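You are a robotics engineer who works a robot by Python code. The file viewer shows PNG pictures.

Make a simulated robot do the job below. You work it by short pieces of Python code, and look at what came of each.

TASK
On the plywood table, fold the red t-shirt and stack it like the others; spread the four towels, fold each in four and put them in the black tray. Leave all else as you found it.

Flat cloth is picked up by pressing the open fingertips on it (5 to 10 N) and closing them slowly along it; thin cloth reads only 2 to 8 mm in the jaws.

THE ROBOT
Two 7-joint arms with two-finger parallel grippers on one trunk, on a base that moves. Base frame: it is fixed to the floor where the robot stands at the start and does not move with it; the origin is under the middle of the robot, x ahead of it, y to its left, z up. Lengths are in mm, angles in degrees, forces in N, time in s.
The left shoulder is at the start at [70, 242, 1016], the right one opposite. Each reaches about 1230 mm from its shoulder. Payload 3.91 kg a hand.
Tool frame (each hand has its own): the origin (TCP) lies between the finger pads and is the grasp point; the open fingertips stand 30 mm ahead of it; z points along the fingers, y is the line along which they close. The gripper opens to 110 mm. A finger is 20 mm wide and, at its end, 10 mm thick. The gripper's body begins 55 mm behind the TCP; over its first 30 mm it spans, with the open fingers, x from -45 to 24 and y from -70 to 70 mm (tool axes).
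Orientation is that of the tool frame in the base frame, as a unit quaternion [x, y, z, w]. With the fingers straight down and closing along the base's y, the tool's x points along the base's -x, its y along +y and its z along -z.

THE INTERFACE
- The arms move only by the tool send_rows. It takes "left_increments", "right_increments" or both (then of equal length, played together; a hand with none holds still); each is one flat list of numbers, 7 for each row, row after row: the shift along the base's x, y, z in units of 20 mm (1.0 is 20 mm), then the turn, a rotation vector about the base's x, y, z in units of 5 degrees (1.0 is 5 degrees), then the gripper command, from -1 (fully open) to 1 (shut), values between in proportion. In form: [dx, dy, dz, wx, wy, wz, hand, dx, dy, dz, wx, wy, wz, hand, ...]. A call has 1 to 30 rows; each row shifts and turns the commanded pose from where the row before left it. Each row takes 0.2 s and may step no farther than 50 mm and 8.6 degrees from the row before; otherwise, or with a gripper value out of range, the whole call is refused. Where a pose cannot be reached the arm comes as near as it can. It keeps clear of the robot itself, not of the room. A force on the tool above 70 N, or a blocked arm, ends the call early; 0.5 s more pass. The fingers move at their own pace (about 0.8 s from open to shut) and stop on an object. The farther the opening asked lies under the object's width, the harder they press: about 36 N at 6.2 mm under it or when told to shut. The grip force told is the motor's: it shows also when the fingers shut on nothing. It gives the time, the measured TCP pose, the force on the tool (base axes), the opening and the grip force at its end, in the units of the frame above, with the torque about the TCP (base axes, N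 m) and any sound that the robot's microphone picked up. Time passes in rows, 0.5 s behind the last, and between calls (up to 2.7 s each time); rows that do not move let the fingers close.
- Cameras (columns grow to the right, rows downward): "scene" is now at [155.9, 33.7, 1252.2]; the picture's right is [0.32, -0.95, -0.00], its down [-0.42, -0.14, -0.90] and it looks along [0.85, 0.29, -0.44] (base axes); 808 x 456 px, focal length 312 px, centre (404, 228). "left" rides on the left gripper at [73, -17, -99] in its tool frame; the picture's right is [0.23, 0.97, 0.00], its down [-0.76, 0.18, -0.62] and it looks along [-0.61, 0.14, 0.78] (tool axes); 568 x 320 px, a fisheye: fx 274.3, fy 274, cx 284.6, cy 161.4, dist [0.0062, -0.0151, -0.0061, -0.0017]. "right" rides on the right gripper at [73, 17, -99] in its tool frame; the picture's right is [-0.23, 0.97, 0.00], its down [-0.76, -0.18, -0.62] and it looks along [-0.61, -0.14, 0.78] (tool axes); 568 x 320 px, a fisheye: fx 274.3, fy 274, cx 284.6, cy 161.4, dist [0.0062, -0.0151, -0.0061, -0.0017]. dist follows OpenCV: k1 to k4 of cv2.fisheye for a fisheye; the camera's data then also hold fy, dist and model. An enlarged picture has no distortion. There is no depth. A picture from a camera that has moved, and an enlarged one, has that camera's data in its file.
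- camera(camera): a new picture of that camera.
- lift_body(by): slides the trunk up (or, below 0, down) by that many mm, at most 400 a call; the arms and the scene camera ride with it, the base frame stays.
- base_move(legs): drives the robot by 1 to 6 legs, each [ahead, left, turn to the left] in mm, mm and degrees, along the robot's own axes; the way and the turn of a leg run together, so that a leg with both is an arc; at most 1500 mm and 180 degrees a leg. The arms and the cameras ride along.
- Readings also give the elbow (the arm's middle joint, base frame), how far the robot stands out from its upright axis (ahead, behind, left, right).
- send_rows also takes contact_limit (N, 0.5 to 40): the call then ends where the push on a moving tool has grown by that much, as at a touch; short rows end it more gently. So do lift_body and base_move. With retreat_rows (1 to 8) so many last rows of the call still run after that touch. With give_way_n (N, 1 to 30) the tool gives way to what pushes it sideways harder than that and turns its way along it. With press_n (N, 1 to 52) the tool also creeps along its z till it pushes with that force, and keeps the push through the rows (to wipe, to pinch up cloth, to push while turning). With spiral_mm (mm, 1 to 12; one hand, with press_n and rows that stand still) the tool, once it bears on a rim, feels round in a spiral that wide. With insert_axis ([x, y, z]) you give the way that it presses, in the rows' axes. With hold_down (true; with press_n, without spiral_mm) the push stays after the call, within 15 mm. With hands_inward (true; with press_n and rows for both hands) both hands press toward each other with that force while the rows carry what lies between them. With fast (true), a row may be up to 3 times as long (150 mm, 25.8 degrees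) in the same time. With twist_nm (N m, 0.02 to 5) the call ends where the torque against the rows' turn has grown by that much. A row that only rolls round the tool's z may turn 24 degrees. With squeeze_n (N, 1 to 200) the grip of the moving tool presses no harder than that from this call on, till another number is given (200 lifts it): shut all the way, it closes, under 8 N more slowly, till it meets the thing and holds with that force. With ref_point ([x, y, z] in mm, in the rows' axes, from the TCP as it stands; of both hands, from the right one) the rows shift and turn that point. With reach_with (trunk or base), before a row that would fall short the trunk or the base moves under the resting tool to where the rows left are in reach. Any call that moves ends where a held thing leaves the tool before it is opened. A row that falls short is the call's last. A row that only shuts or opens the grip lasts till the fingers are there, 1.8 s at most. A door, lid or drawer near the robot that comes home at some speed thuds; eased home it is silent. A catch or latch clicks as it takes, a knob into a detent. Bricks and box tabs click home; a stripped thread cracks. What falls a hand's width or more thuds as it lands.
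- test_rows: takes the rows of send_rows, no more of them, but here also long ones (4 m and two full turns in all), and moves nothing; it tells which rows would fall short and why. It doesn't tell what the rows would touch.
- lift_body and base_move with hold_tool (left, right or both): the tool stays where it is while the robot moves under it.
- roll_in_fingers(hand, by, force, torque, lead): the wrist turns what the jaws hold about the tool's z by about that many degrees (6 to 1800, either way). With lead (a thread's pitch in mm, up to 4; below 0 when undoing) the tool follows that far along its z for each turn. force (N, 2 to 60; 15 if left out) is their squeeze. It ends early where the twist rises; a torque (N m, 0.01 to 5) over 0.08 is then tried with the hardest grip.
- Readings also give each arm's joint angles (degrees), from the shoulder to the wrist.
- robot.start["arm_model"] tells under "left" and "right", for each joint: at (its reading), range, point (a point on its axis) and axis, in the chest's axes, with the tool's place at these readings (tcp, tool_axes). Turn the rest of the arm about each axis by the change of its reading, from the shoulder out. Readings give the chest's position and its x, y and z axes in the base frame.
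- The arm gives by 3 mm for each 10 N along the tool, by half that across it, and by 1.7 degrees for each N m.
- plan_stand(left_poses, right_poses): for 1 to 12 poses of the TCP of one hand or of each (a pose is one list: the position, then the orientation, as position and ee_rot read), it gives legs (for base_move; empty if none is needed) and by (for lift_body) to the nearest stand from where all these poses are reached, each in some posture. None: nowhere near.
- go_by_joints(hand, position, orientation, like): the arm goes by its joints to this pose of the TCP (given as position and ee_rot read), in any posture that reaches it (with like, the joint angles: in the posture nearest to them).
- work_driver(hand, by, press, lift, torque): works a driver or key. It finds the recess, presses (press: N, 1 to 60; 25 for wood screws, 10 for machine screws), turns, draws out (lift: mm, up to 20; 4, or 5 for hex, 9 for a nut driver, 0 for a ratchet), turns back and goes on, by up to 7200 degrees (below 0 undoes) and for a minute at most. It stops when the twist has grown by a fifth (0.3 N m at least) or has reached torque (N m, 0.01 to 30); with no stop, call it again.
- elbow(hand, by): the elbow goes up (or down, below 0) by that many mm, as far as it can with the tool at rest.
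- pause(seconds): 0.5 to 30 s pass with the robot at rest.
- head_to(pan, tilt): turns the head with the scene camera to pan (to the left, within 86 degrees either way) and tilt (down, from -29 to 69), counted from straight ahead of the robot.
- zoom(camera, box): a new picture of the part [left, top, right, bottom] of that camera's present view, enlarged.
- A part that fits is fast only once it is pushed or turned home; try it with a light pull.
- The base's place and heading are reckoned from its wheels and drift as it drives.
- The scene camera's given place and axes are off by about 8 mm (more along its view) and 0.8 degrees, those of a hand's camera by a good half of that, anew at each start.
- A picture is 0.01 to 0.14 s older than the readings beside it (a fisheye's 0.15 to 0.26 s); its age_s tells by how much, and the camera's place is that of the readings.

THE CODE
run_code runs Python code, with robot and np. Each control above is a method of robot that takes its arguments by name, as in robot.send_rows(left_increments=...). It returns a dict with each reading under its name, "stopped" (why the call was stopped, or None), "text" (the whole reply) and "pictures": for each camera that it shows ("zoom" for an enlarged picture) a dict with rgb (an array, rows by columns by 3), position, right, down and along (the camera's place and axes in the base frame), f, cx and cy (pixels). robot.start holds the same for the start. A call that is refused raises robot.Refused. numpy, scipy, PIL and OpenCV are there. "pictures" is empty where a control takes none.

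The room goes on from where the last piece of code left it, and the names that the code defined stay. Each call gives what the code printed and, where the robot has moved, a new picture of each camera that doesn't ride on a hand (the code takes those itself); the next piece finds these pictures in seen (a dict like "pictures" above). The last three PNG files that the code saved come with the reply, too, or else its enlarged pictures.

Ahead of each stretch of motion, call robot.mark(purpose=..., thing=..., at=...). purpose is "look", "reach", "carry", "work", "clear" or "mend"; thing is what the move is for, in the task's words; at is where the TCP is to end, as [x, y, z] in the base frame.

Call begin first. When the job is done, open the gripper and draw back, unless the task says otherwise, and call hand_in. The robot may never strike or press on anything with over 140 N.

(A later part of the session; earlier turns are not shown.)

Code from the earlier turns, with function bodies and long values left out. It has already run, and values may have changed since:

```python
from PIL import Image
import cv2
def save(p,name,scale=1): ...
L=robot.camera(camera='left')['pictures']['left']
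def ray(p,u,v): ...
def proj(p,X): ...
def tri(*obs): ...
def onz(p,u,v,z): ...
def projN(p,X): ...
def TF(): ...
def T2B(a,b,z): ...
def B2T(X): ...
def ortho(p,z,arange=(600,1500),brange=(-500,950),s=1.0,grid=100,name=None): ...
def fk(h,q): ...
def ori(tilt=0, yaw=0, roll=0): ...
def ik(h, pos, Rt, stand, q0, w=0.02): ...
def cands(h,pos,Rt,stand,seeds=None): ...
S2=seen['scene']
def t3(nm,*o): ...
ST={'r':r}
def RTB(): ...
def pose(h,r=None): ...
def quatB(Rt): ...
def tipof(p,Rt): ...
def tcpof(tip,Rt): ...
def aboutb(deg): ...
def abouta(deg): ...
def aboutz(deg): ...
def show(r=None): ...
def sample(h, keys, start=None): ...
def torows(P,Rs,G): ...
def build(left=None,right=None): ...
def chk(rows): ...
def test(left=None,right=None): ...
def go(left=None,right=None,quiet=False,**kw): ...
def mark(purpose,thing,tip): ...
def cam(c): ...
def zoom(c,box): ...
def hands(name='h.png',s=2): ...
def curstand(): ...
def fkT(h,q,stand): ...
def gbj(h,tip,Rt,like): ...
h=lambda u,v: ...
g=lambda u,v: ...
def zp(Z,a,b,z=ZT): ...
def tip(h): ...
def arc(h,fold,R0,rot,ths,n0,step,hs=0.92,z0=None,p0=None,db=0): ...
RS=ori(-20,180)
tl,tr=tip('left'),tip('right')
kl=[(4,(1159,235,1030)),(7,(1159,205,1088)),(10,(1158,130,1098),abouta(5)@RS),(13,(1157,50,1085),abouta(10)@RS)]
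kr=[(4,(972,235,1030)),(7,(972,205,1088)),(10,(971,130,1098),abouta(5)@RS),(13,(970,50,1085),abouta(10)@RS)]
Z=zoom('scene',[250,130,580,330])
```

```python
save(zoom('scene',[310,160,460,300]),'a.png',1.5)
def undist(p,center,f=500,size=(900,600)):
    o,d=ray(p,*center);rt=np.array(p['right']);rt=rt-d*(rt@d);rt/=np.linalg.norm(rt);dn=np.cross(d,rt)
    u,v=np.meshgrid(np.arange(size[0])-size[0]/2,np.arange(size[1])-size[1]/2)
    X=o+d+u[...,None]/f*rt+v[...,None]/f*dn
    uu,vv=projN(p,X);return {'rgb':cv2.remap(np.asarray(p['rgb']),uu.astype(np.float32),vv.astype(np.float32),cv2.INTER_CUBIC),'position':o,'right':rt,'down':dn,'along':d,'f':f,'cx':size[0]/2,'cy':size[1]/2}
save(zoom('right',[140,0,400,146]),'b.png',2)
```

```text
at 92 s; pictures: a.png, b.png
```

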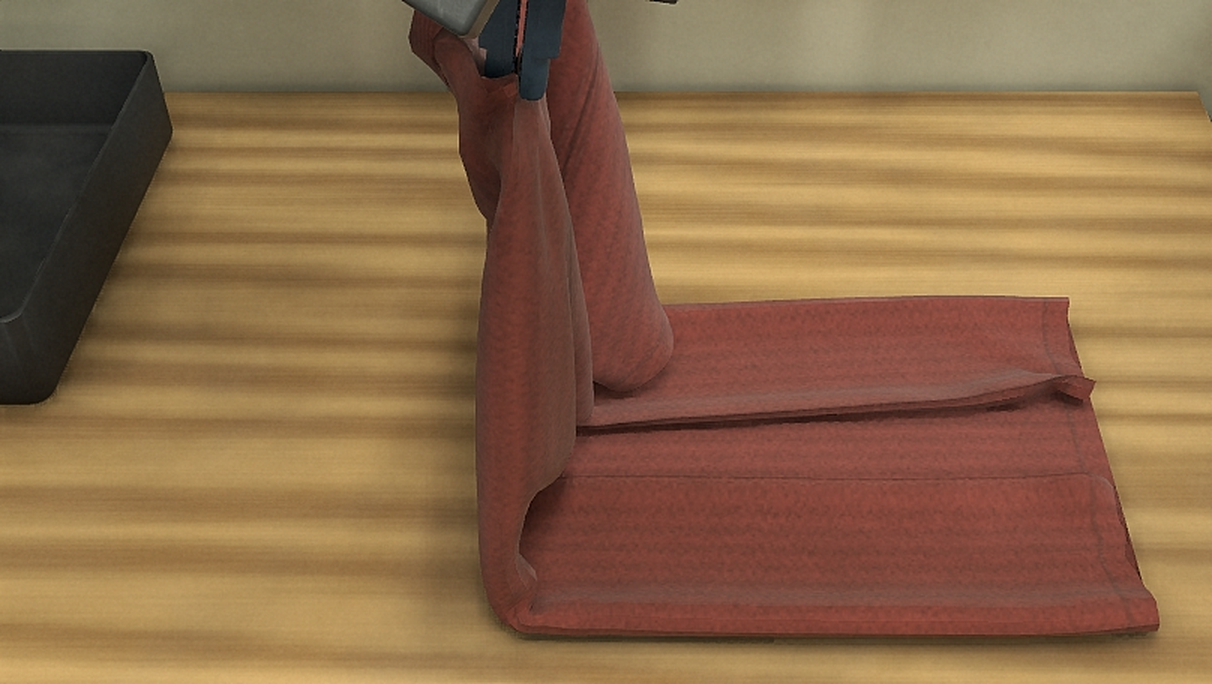

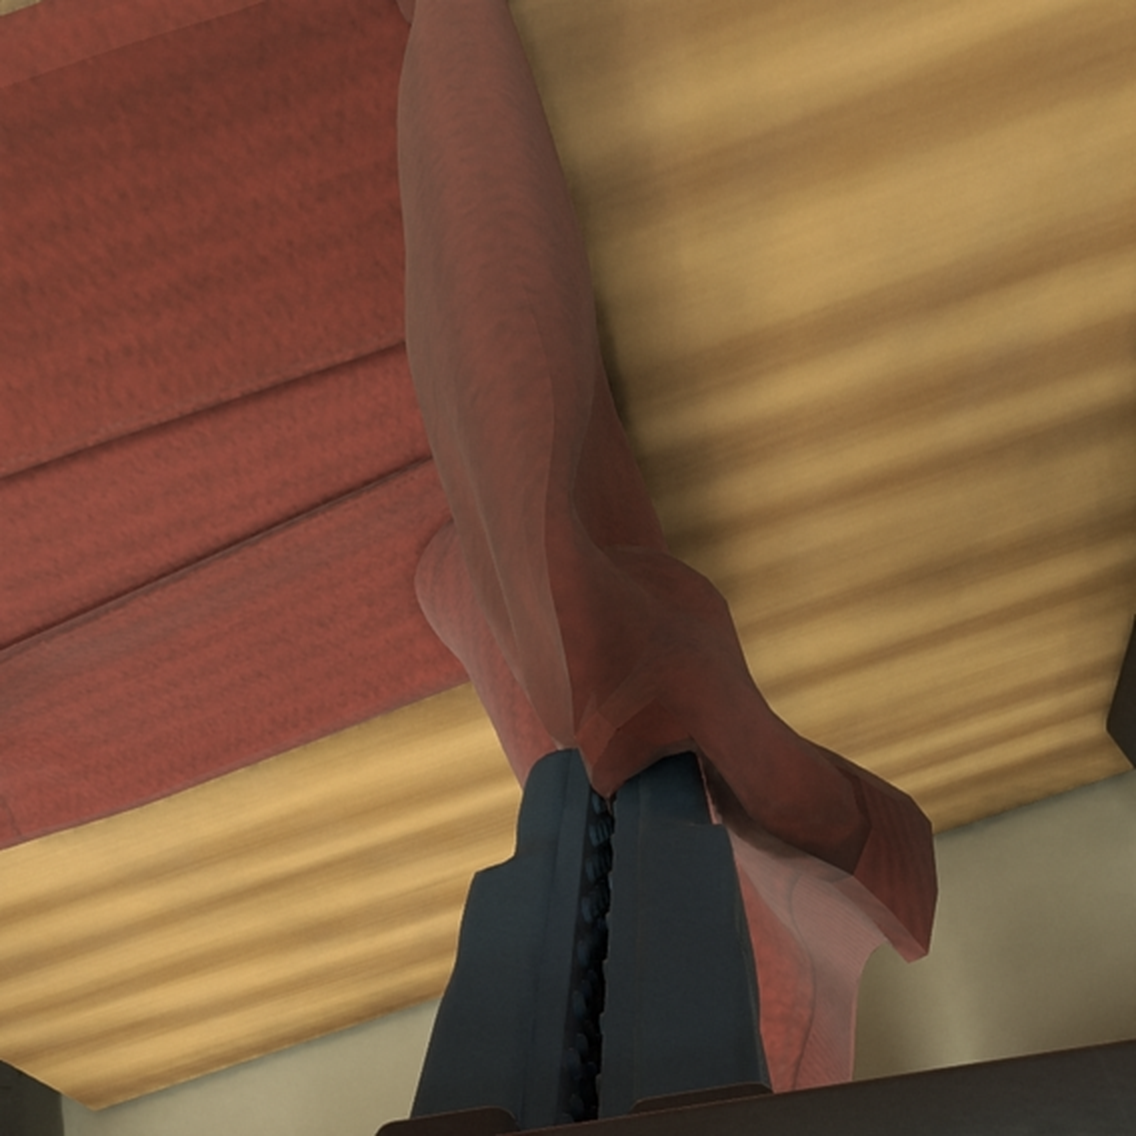

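```python
mark('work','red t-shirt, fold the top half over',(1140,-245,838))
kl=[(4,(1155,-35,1030),abouta(17)@RS),(8,(1152,-125,950),abouta(24)@RS),(12,(1150,-195,868),abouta(31)@RS),(15,(1149,-229,812),abouta(35)@RS)]
kr=[(4,(968,-35,1030),abouta(17)@RS),(8,(965,-125,950),abouta(24)@RS),(12,(963,-195,868),abouta(31)@RS),(15,(962,-232,812),abouta(35)@RS)]
test(kl,kr);go(kl,kr)
L3,R3=hands()
Z=zoom('scene',[300,170,580,330]);save(Z,'a.png',1.5)
```

```text
left 15 rows, max step 32.0 max turn 1.8
right 15 rows, max step 32.0 max turn 1.8
every row is in reach
t 96.1 stopped: None
left tip [1149.7 -229.1  811. ] z [ 0.35  0.54 -0.77] F [-0.2 -0.2  0.3] open 2.1 gf 36.4 q [77, -9, -97, 57, 49, -102, 61] elb [ 848.   97. 1091.]
right tip [ 963.  -232.5  811.3] z [ 0.35  0.54 -0.76] F [ 0.7  0.3 -0.4] open 2.3 gf 35.6 q [57, 63, -78, 118, 71, -42, 60] elb [ 566. -731. 1071.]
["left joints allow a turn about the tool's z of: [240.0, -130.0]", "right joints allow a turn about the tool's z of: [120.0, -240.0]"]
at 96 s; pictures: scene, h.png, a.png
```

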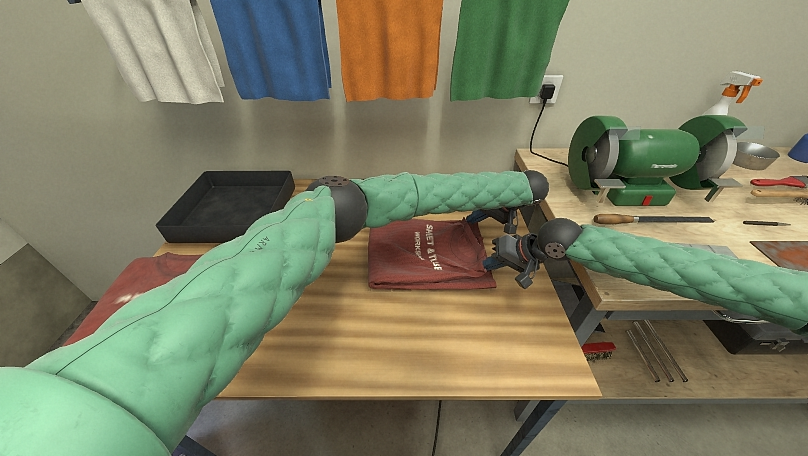

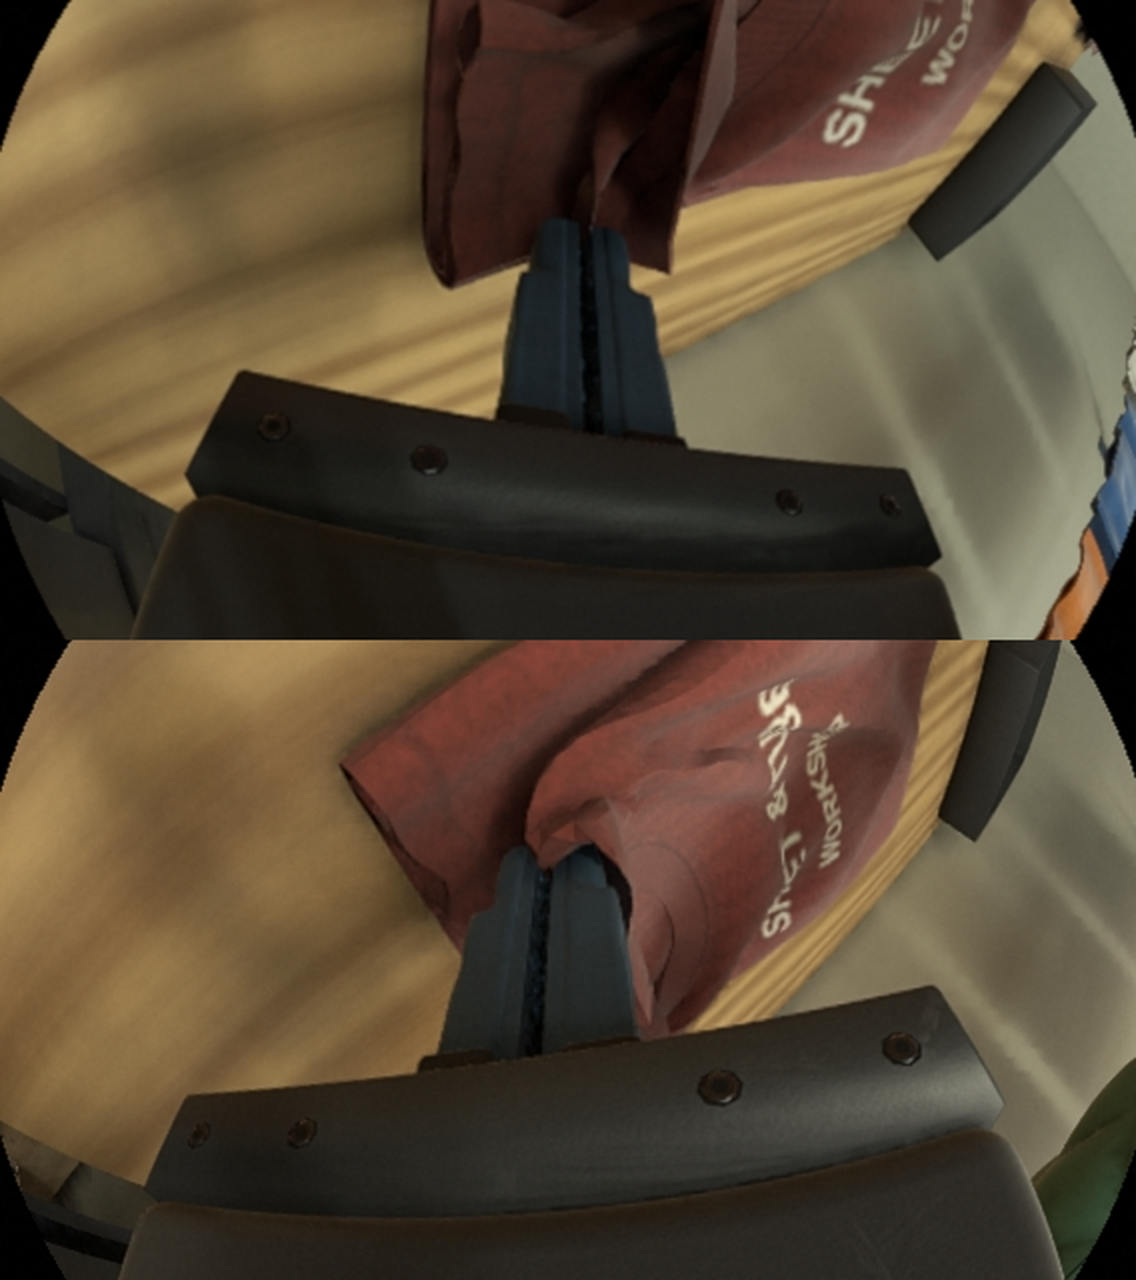

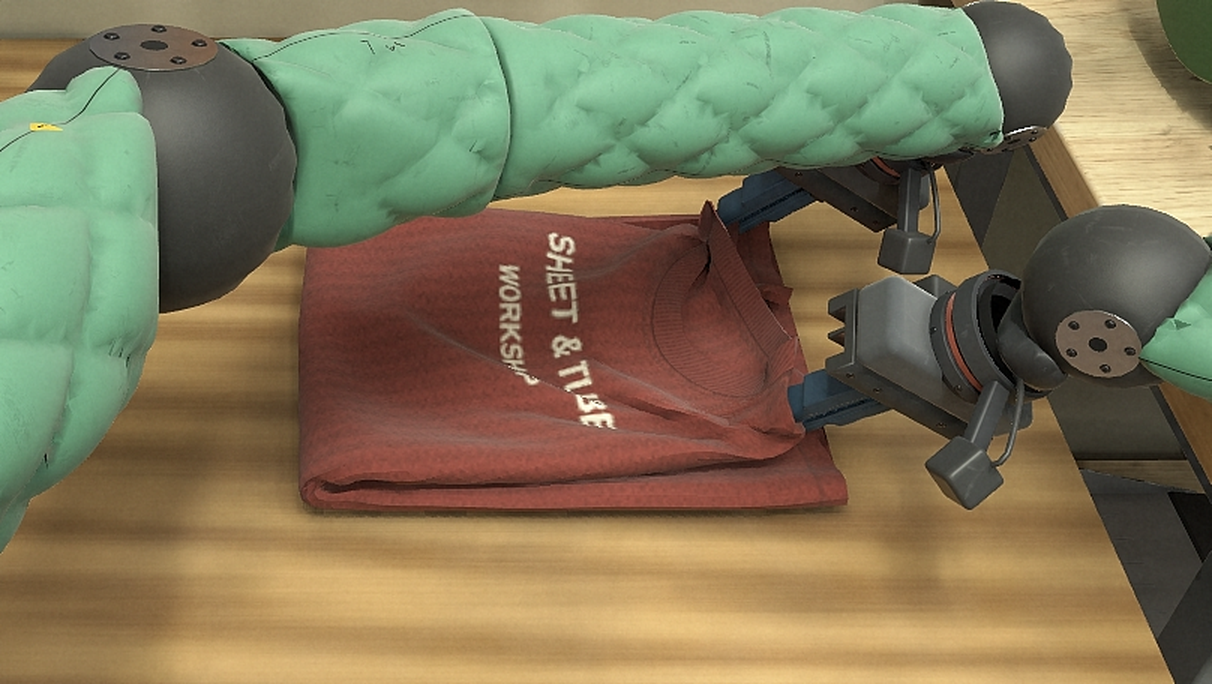

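```python
mark('work','red t-shirt, square the shoulders on the hem',(1142,-256,830))
go([(4,(1154,-241,807))],[(4,(940,-240,807))],quiet=True)
mark('clear','red t-shirt',(1140,-290,880))
kl=[(2,(1154,-242,808),None,20),(5,(1152,-272,824),abouta(28)@RS,24),(9,(1150,-275,862),abouta(5)@RS,50)]
kr=[(2,(940,-241,808),None,20),(5,(938,-271,824),abouta(28)@RS,24),(9,(945,-275,862),abouta(5)@RS,50)]
go(kl,kr)
L3,R3=hands()
Z=zoom('scene',[330,190,540,310]);save(Z,'a.png',1.5)
ortho(Z,788,arange=(850,1250),brange=(-340,160),s=2,grid=50,name='b.png')
```

```text
t 104.9 stopped: None
left tip [1149.7 -274.7  861.7] z [ 0.34  0.08 -0.94] F [0.  0.4 0. ] open 50.2 gf 0.1 q [75, -1, -84, 69, 53, -88, 70] elb [ 857.  167. 1084.]
right tip [ 944.  -274.2  861.9] z [ 0.33  0.09 -0.94] F [ 0.5  0.6 -0.1] open 50.2 gf 0.0 q [68, 60, -81, 125, 58, -74, 67] elb [ 605. -719. 1107.]
["left joints allow a turn about the tool's z of: [240.0, -130.0]", "right joints allow a turn about the tool's z of: [110.0, -260.0]"]
at 105 s; pictures: scene, h.png, a.png, b.png
```

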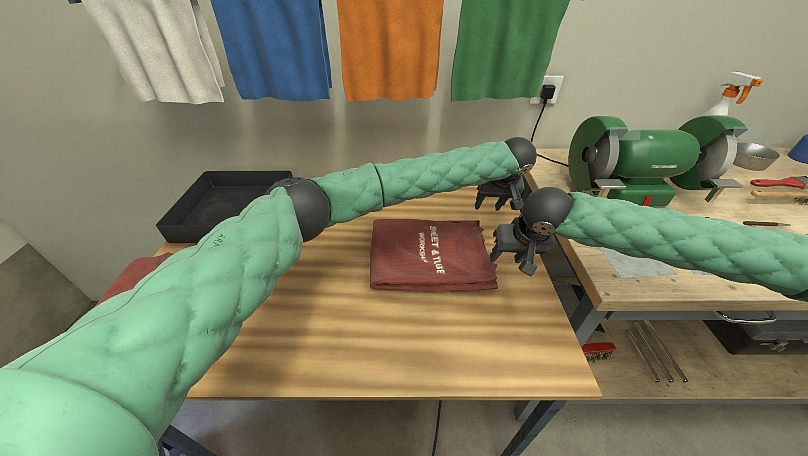

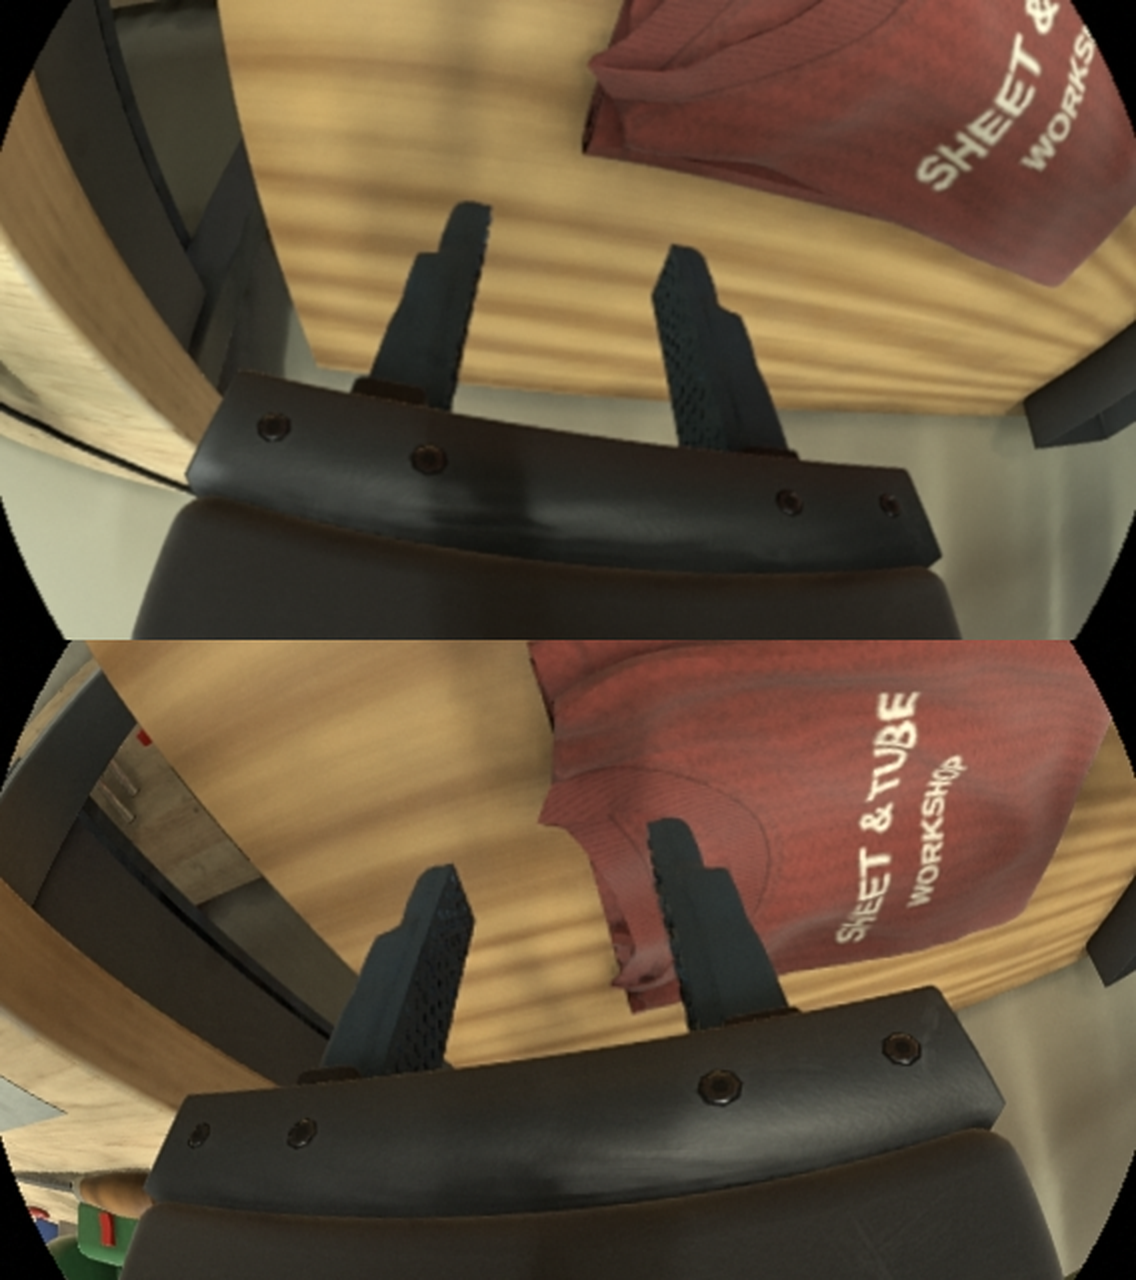

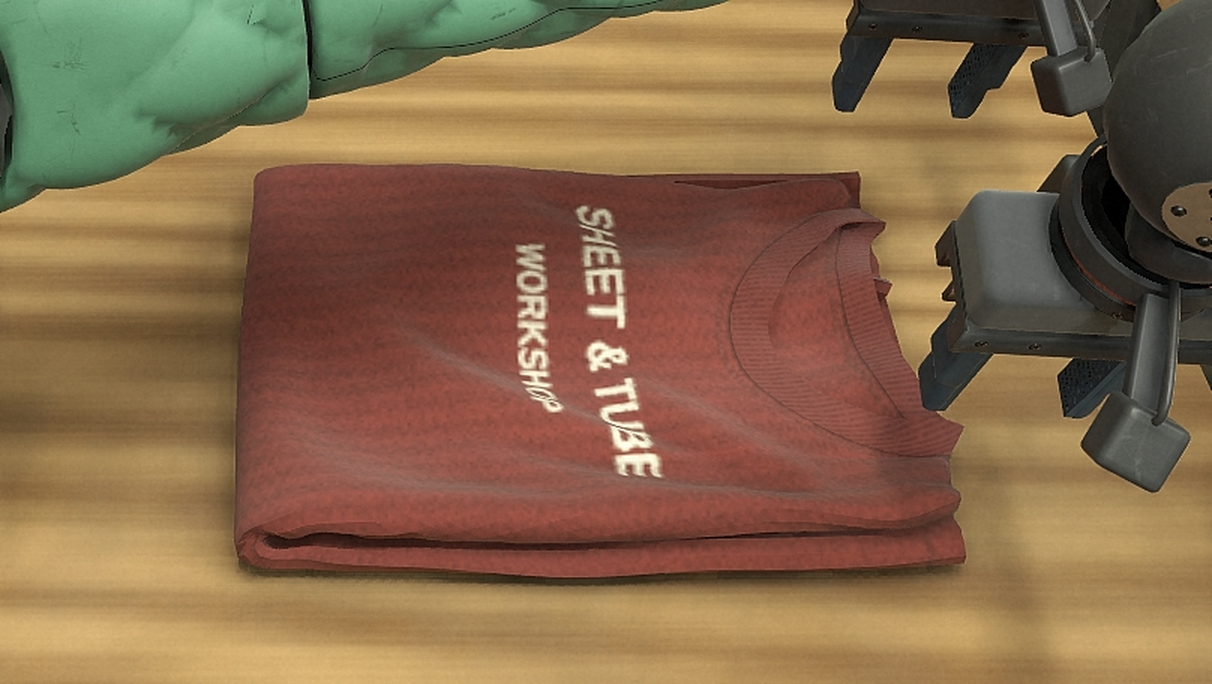

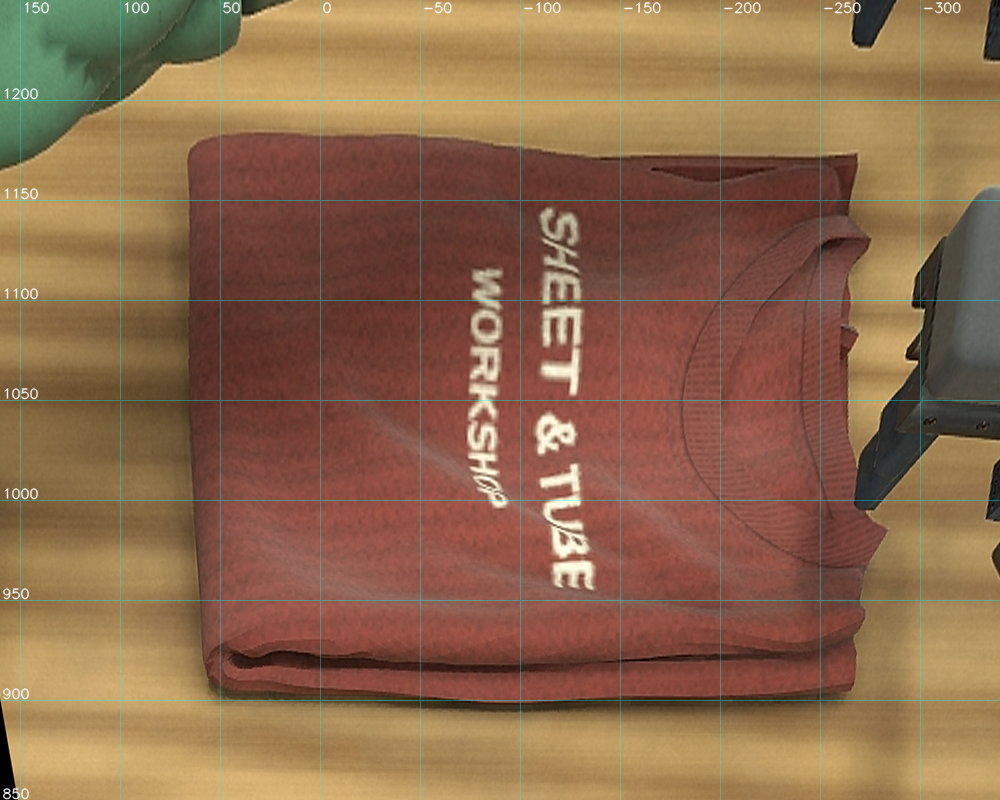

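```python
ZL=zoom('left',[240,0,440,112]);ZR=zoom('right',[200,0,420,124])
a=ortho(ZL,787,arange=(1080,1220),brange=(-320,-150),s=4,grid=25);b=ortho(ZR,787,arange=(890,1030),brange=(-320,-150),s=4,grid=25)
Image.fromarray(np.hstack([a,b])).save('a.png')
# stack: top surface height from the earlier views
for z in (810,820,830):
    print(z,[B2T(onz(S2,u,v,z)).round().tolist() for u,v in [(40,375),(181,377),(240,255),(136,257)]], [B2T(onz(L,u,v,z)).round().tolist() for u,v in [(471,46),(391,45)]])
ortho(S2,815,arange=(640,1150),brange=(350,760),s=2,grid=50,name='b.png')
```

```text
810 [[686.0, 684.0, 810.0], [681.0, 408.0, 810.0], [1006.0, 419.0, 810.0], [1000.0, 697.0, 810.0]] [[1004.0, 691.0, 810.0], [1016.0, 414.0, 810.0]]
820 [[682.0, 672.0, 820.0], [676.0, 401.0, 820.0], [996.0, 412.0, 820.0], [990.0, 685.0, 820.0]] [[1001.0, 683.0, 820.0], [1013.0, 410.0, 820.0]]
830 [[678.0, 661.0, 830.0], [672.0, 394.0, 830.0], [986.0, 405.0, 830.0], [981.0, 673.0, 830.0]] [[999.0, 676.0, 830.0], [1010.0, 406.0, 830.0]]
at 105 s; pictures: a.png, b.png
```

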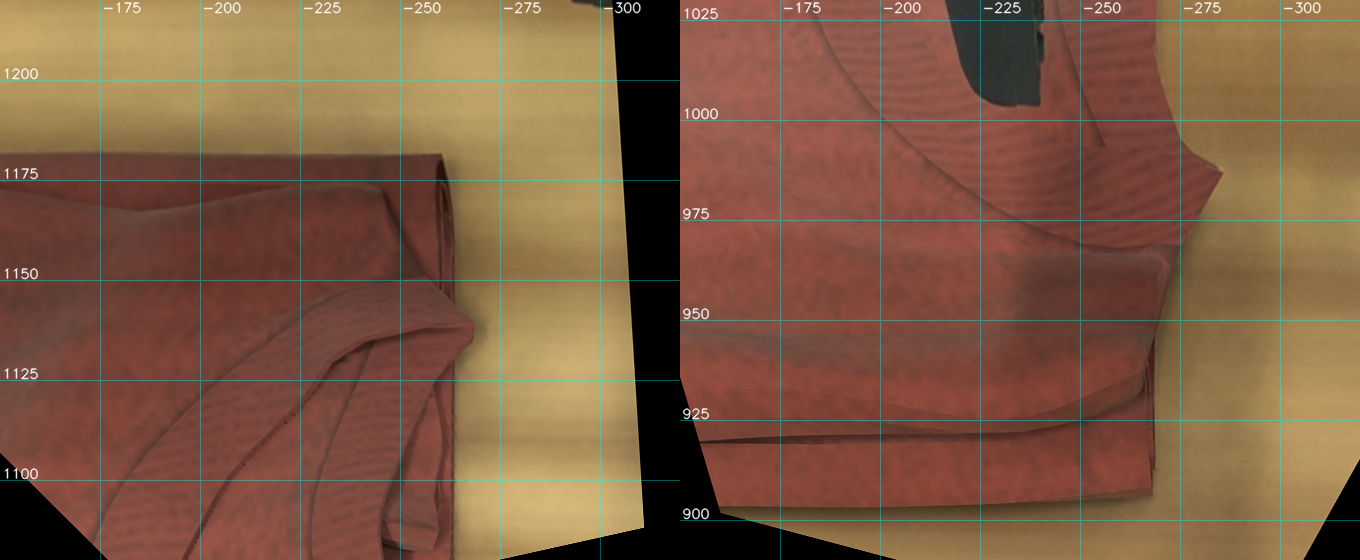

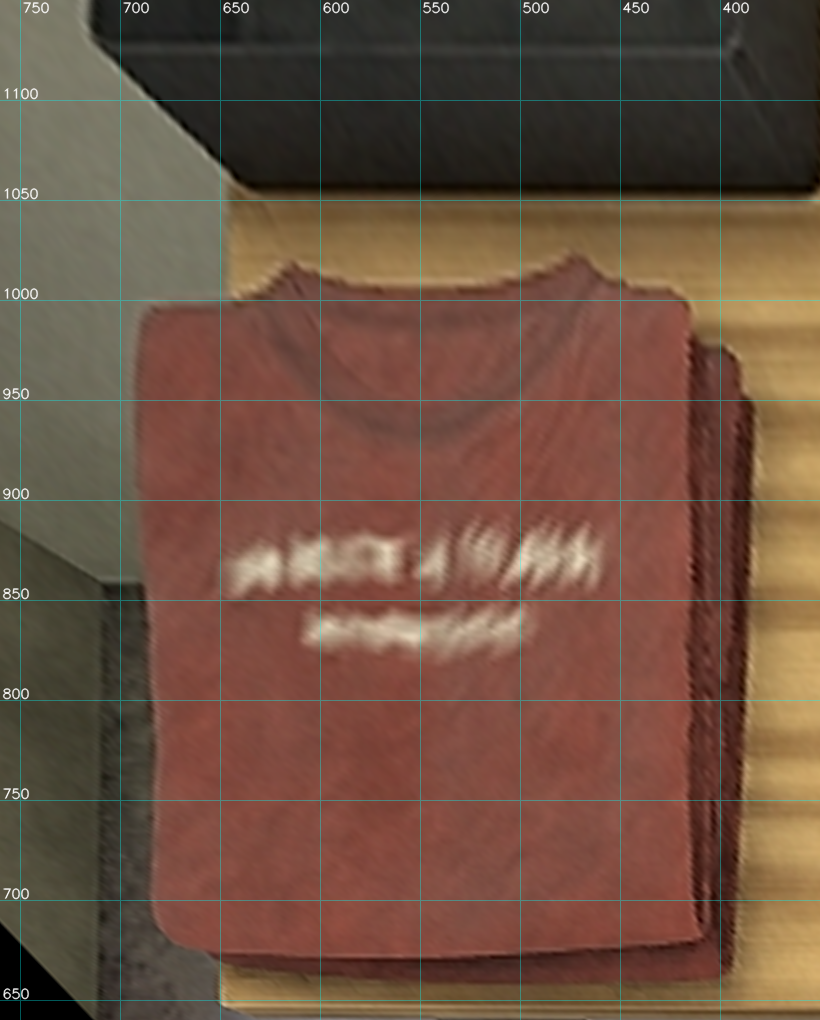

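```python
RV=ori(0,180)
mark('reach','folded red t-shirt',(1150,-226,818))
kl=[(4,(1150,-232,825),abouta(2.5)@RV,66),(7,(1150,-226,796),abouta(2.5)@RV,66)]
kr=[(4,(945,-233,825),abouta(1.5)@RV,66),(7,(945,-227,796),abouta(1.5)@RV,66)]
go(kl,kr,quiet=True)
go([(7,None)],[(7,None)],press_n=9)
L3,R3=hands()
```

```text
t 108.8 stopped: None
left tip [1150.5 -225.9  786.9] z [-0.    0.04 -1.  ] F [-0.4  0.6  9.5] open 66.0 gf 0.1 q [70, -1, -79, 58, 66, -90, 58] elb [ 846.  171. 1042.]
right tip [ 945.3 -226.4  787.9] z [ 0.    0.03 -1.  ] F [ 0.1 -1.4  8. ] open 66.3 gf 0.1 q [67, 50, -84, 113, 72, -83, 62] elb [ 677. -655. 1072.]
["left joints allow a turn about the tool's z of: [230.0, -120.0]", "right joints allow a turn about the tool's z of: [110.0, -230.0]"]
at 109 s; pictures: scene, h.png
```

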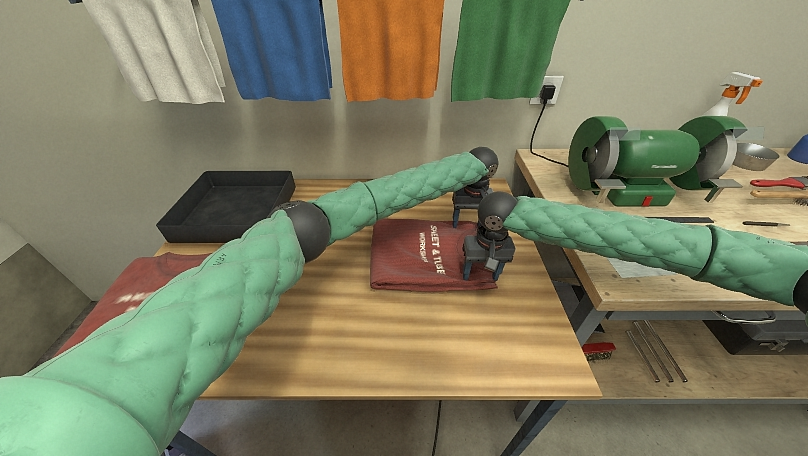

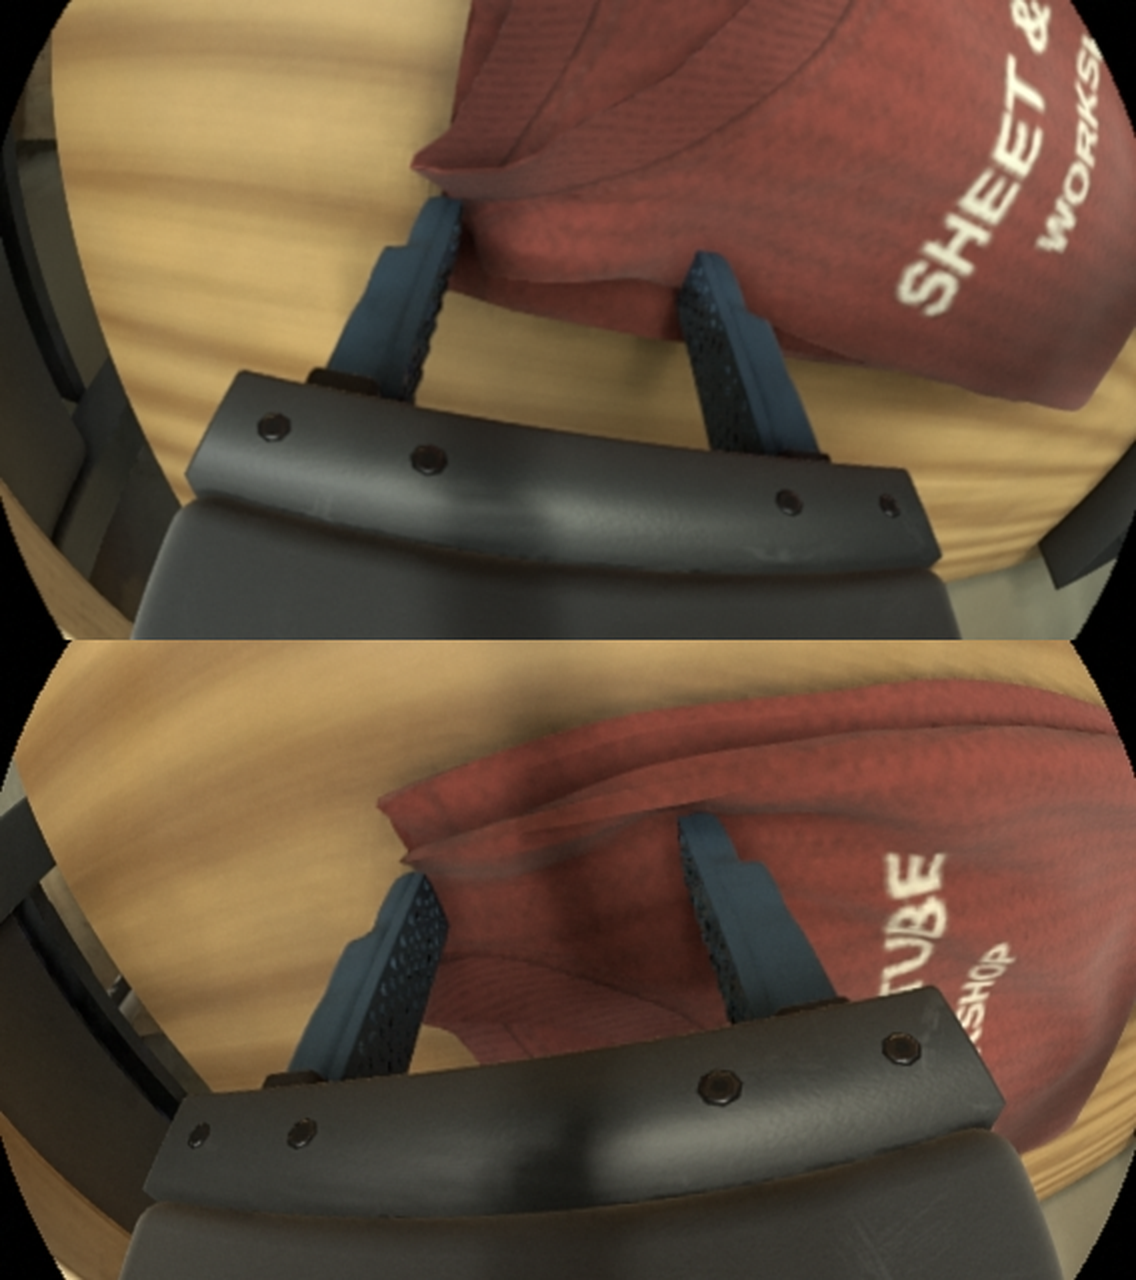

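```python
def load(h):
    r=ST['r'];F=RTB().T@np.array(r[h+'_ft_force']);M=RTB().T@np.array(r[h+'_moment'])*1000
    M=M-np.cross([0,0,-30],F)
    return F.round(1),'centre of load (a,b):',np.array([-M[1]/F[2],M[0]/F[2]]).round()
ST['r']=robot.pause(seconds=0.5)
print(load('left'),load('right'));print(ST['r']['left_moment'],ST['r']['right_moment'])
```

```text
(array([-0.3,  0.4,  9.2]), 'centre of load (a,b):', array([-9., -5.])) (array([-0.3, -1.6,  8.7]), 'centre of load (a,b):', array([-5.,  9.]))
[-0.06, 0.08, 0.0] [0.01, 0.06, -0.01]
at 109 s; pictures: scene
```

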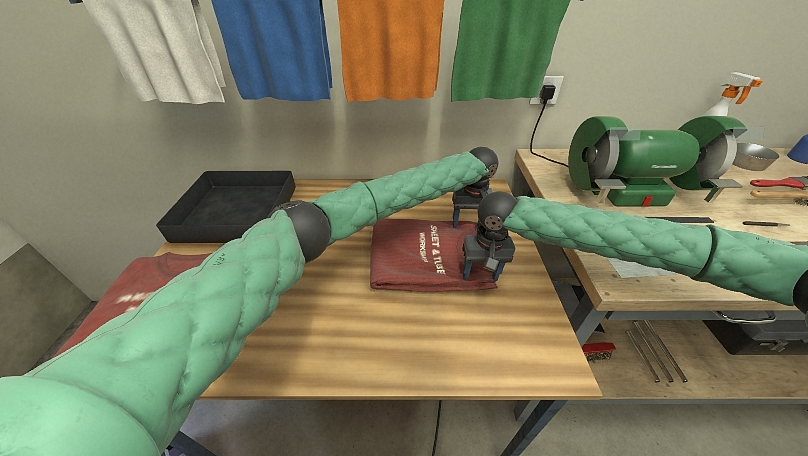

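```python
mark('work','folded red t-shirt, pinch all layers',(1150,-198,817))
tl,tr=tip('left'),tip('right')
go(left=[(10,tl+[0,28,0],abouta(4.5)@RV,0),(13,None)],right=[(10,tr+[0,28,0],abouta(3.5)@RV,0),(13,None)],press_n=9)
L3,R3=hands()
save(zoom('scene',[400,190,540,300]),'a.png',1.3)
```

```text
t 112.0 stopped: None
left tip [1149.6 -199.   787.3] z [-0.    0.08 -1.  ] F [-1.1 -2.7  9.1] open 10.7 gf 33.9 q [70, 1, -79, 60, 65, -92, 58] elb [ 847.  191. 1040.]
right tip [ 946.  -199.4  788.7] z [ 0.    0.05 -1.  ] F [ 1.8 -2.7  8.6] open 11.2 gf 35.8 q [66, 47, -83, 113, 72, -83, 64] elb [ 689. -641. 1063.]
["left joints allow a turn about the tool's z of: [230.0, -120.0]", "right joints allow a turn about the tool's z of: [110.0, -240.0]"]
at 113 s; pictures: scene, h.png, a.png
```

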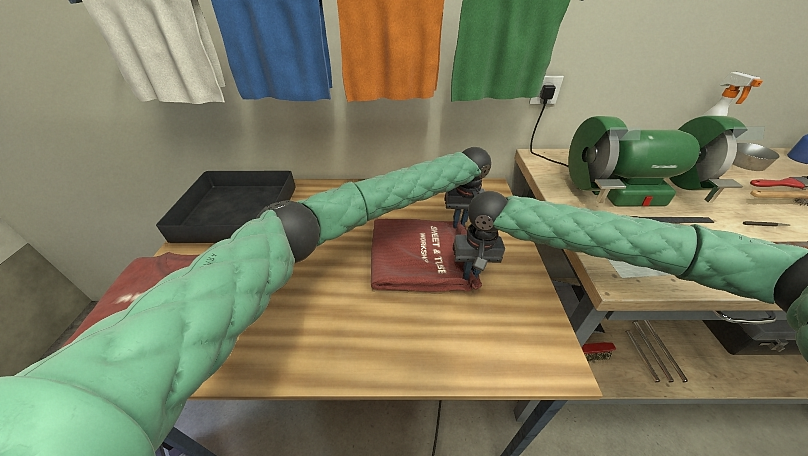

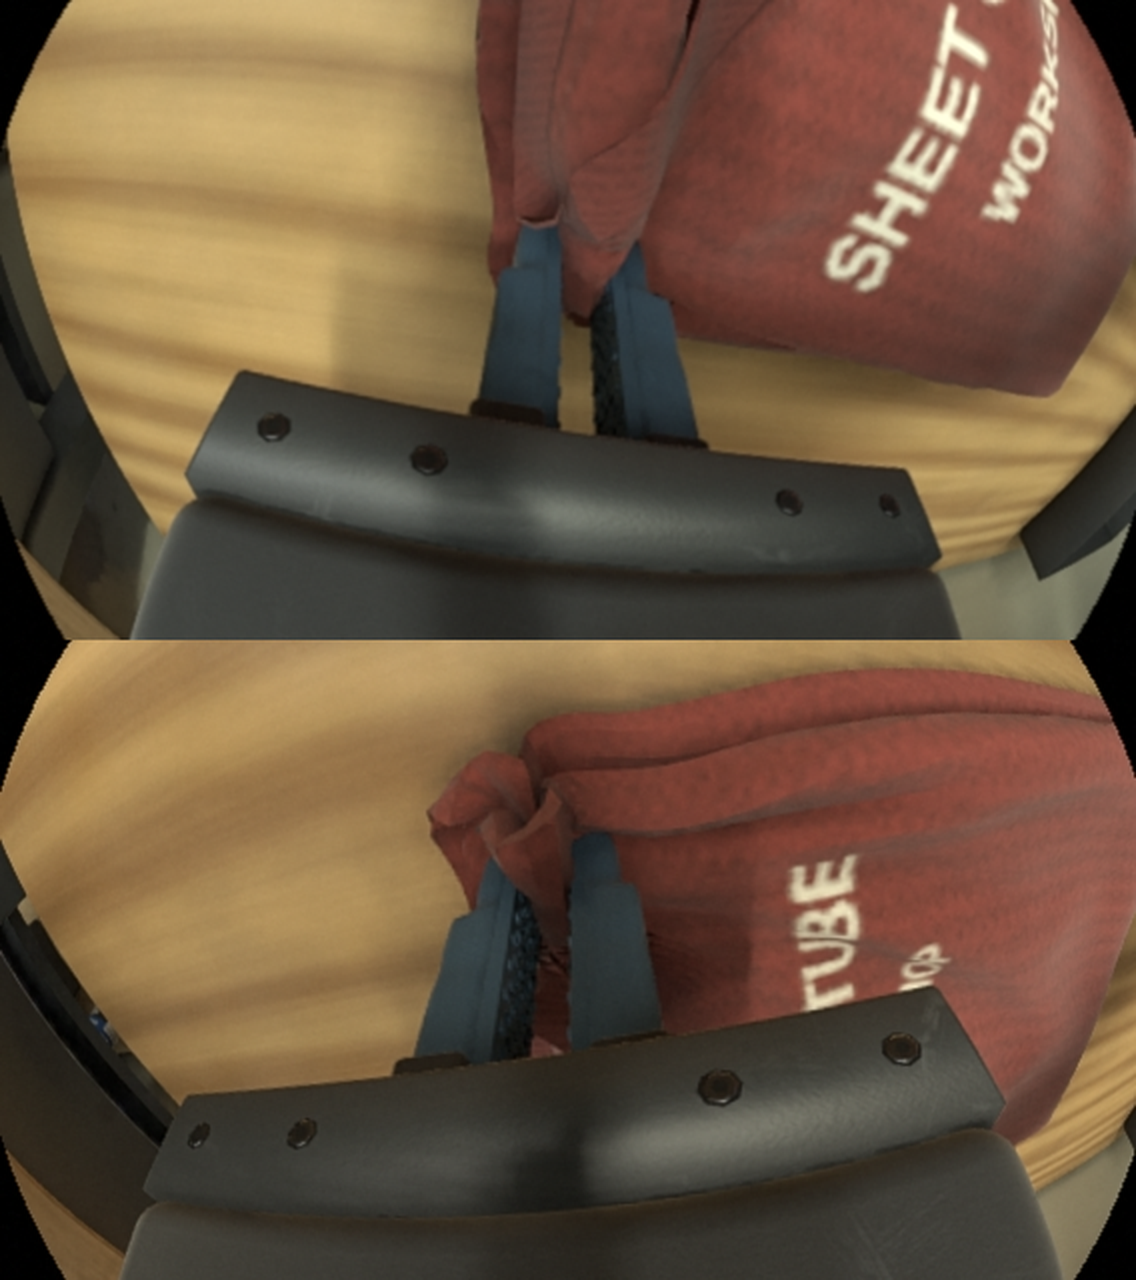

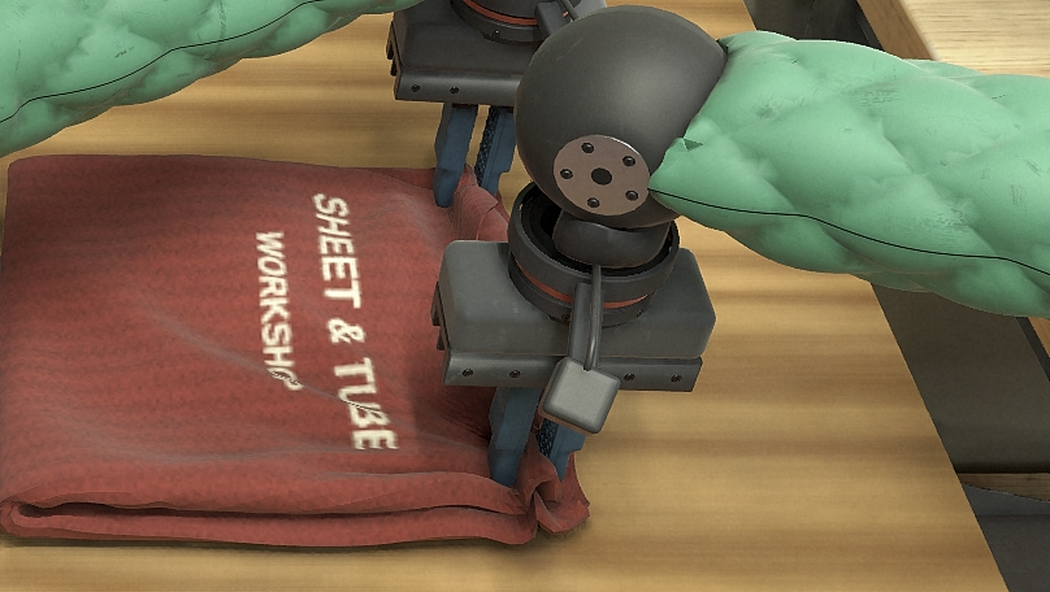

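```python
mark('carry','folded red t-shirt',(1150,-110,960))
kl=[(2,(1150,-193,808)),(8,(1150,-105,935),RV)]
kr=[(2,(946,-193,809)),(8,(946,-105,935),RV)]
go(kl,kr)
save(zoom('scene',[320,140,540,310]),'a.png',1.3)
```

```text
t 116.0 stopped: None
left tip [1150.4 -102.1  931.2] z [ 0.  0. -1.] F [-0.6 -0.3 -0.2] open 10.4 gf 33.9 q [75, 13, -72, 76, 71, -100, 59] elb [ 854.  306. 1087.]
right tip [ 945.9 -103.1  930.3] z [ 0.  0. -1.] F [ 0.6  0.3 -0.8] open 10.9 gf 36.4 q [76, 38, -79, 114, 80, -96, 74] elb [ 765. -572. 1111.]
["left joints allow a turn about the tool's z of: [230.0, -120.0]", "right joints allow a turn about the tool's z of: [100.0, -240.0]"]
at 116 s; pictures: scene, a.png
```

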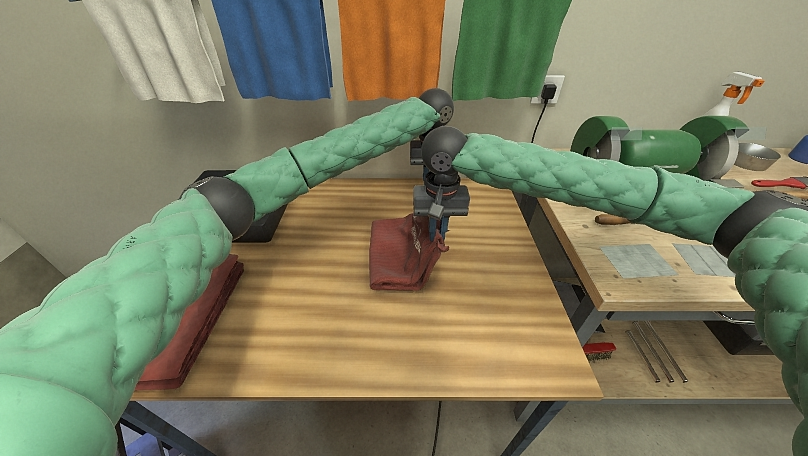

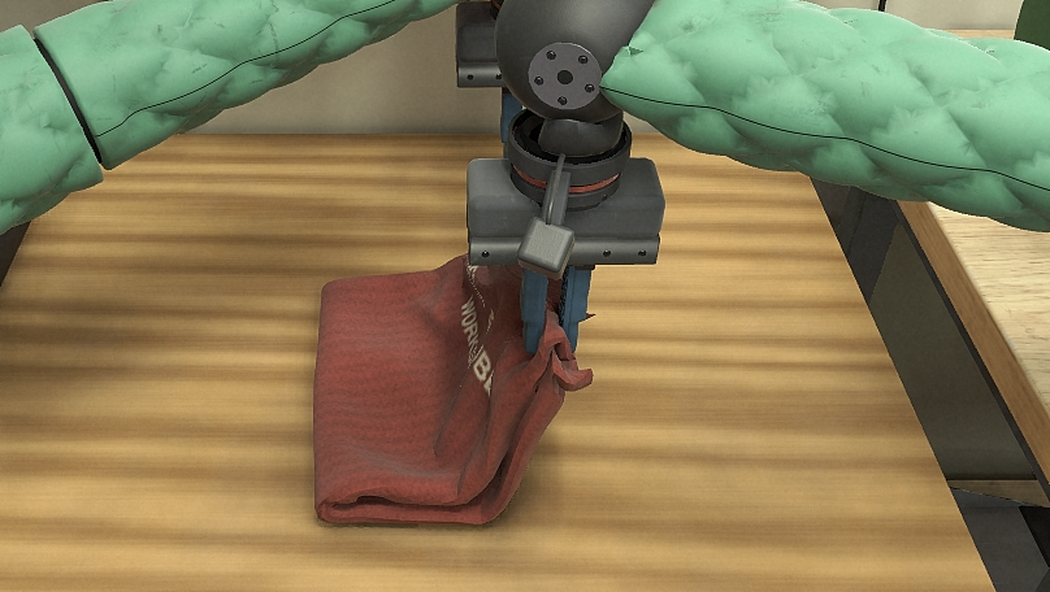

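```python
def pair(keys,half,Rl,Rr):
    kl=[];kr=[]
    for k in keys:
        n,c,yaw=k[:3];ex=k[3] if len(k)>3 else np.eye(3);e=np.array([np.cos(np.radians(yaw)),np.sin(np.radians(yaw)),0])
        kl.append((n,np.array(c)+half*e,ex@aboutz(yaw)@Rl));kr.append((n,np.array(c)-half*e,ex@aboutz(yaw)@Rr))
    return kl,kr
kl,kr=pair([(5,(1047,5,1035),0),(9,(1025,100,1105),8),(13,(955,220,1122),28),(17,(865,345,1124),52),(21,(775,460,1122),74),(25,(712,532,1115),87),(28,(695,550,1108),90)],102.5,RV,RV)
test(kl,kr)
```

```text
left 28 rows, max step 50.4 max turn 6.0
right 28 rows, max step 31.6 max turn 6.0
every row is in reach
at 119 s; pictures: scene
```

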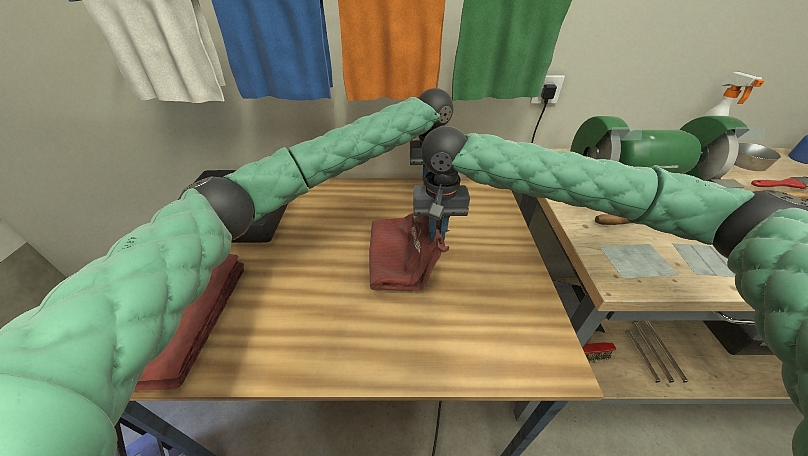

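```python
kl,kr=pair([(5,(1047,5,1035),0),(9,(1025,100,1105),8),(14,(950,228,1122),29),(19,(855,358,1124),54),(23,(775,460,1122),74),(27,(712,532,1117),87),(30,(695,550,1112),90)],102.5,RV,RV)
mark('carry','folded red t-shirt',(695,652,1142))
go(kl,kr)
L3,R3=hands()
```

```text
t 126.6 stopped: None
left tip [ 694.7  651.2 1112.9] z [ 0.  0. -1.] F [-0.  -0.7 -0.5] open 9.6 gf 30.5 q [85, 108, -71, 123, 99, -100, 107] elb [ 206.  747. 1241.]
right tip [ 694.8  445.9 1113.1] z [-0.  0. -1.] F [ 0.   1.3 -0.8] open 9.9 gf 34.5 q [97, -21, -82, 89, 96, -96, 20] elb [ 821.  -43. 1283.]
["left joints allow a turn about the tool's z of: [270.0, -60.0]", "right joints allow a turn about the tool's z of: [150.0, -190.0]"]
at 127 s; pictures: scene, h.png
```

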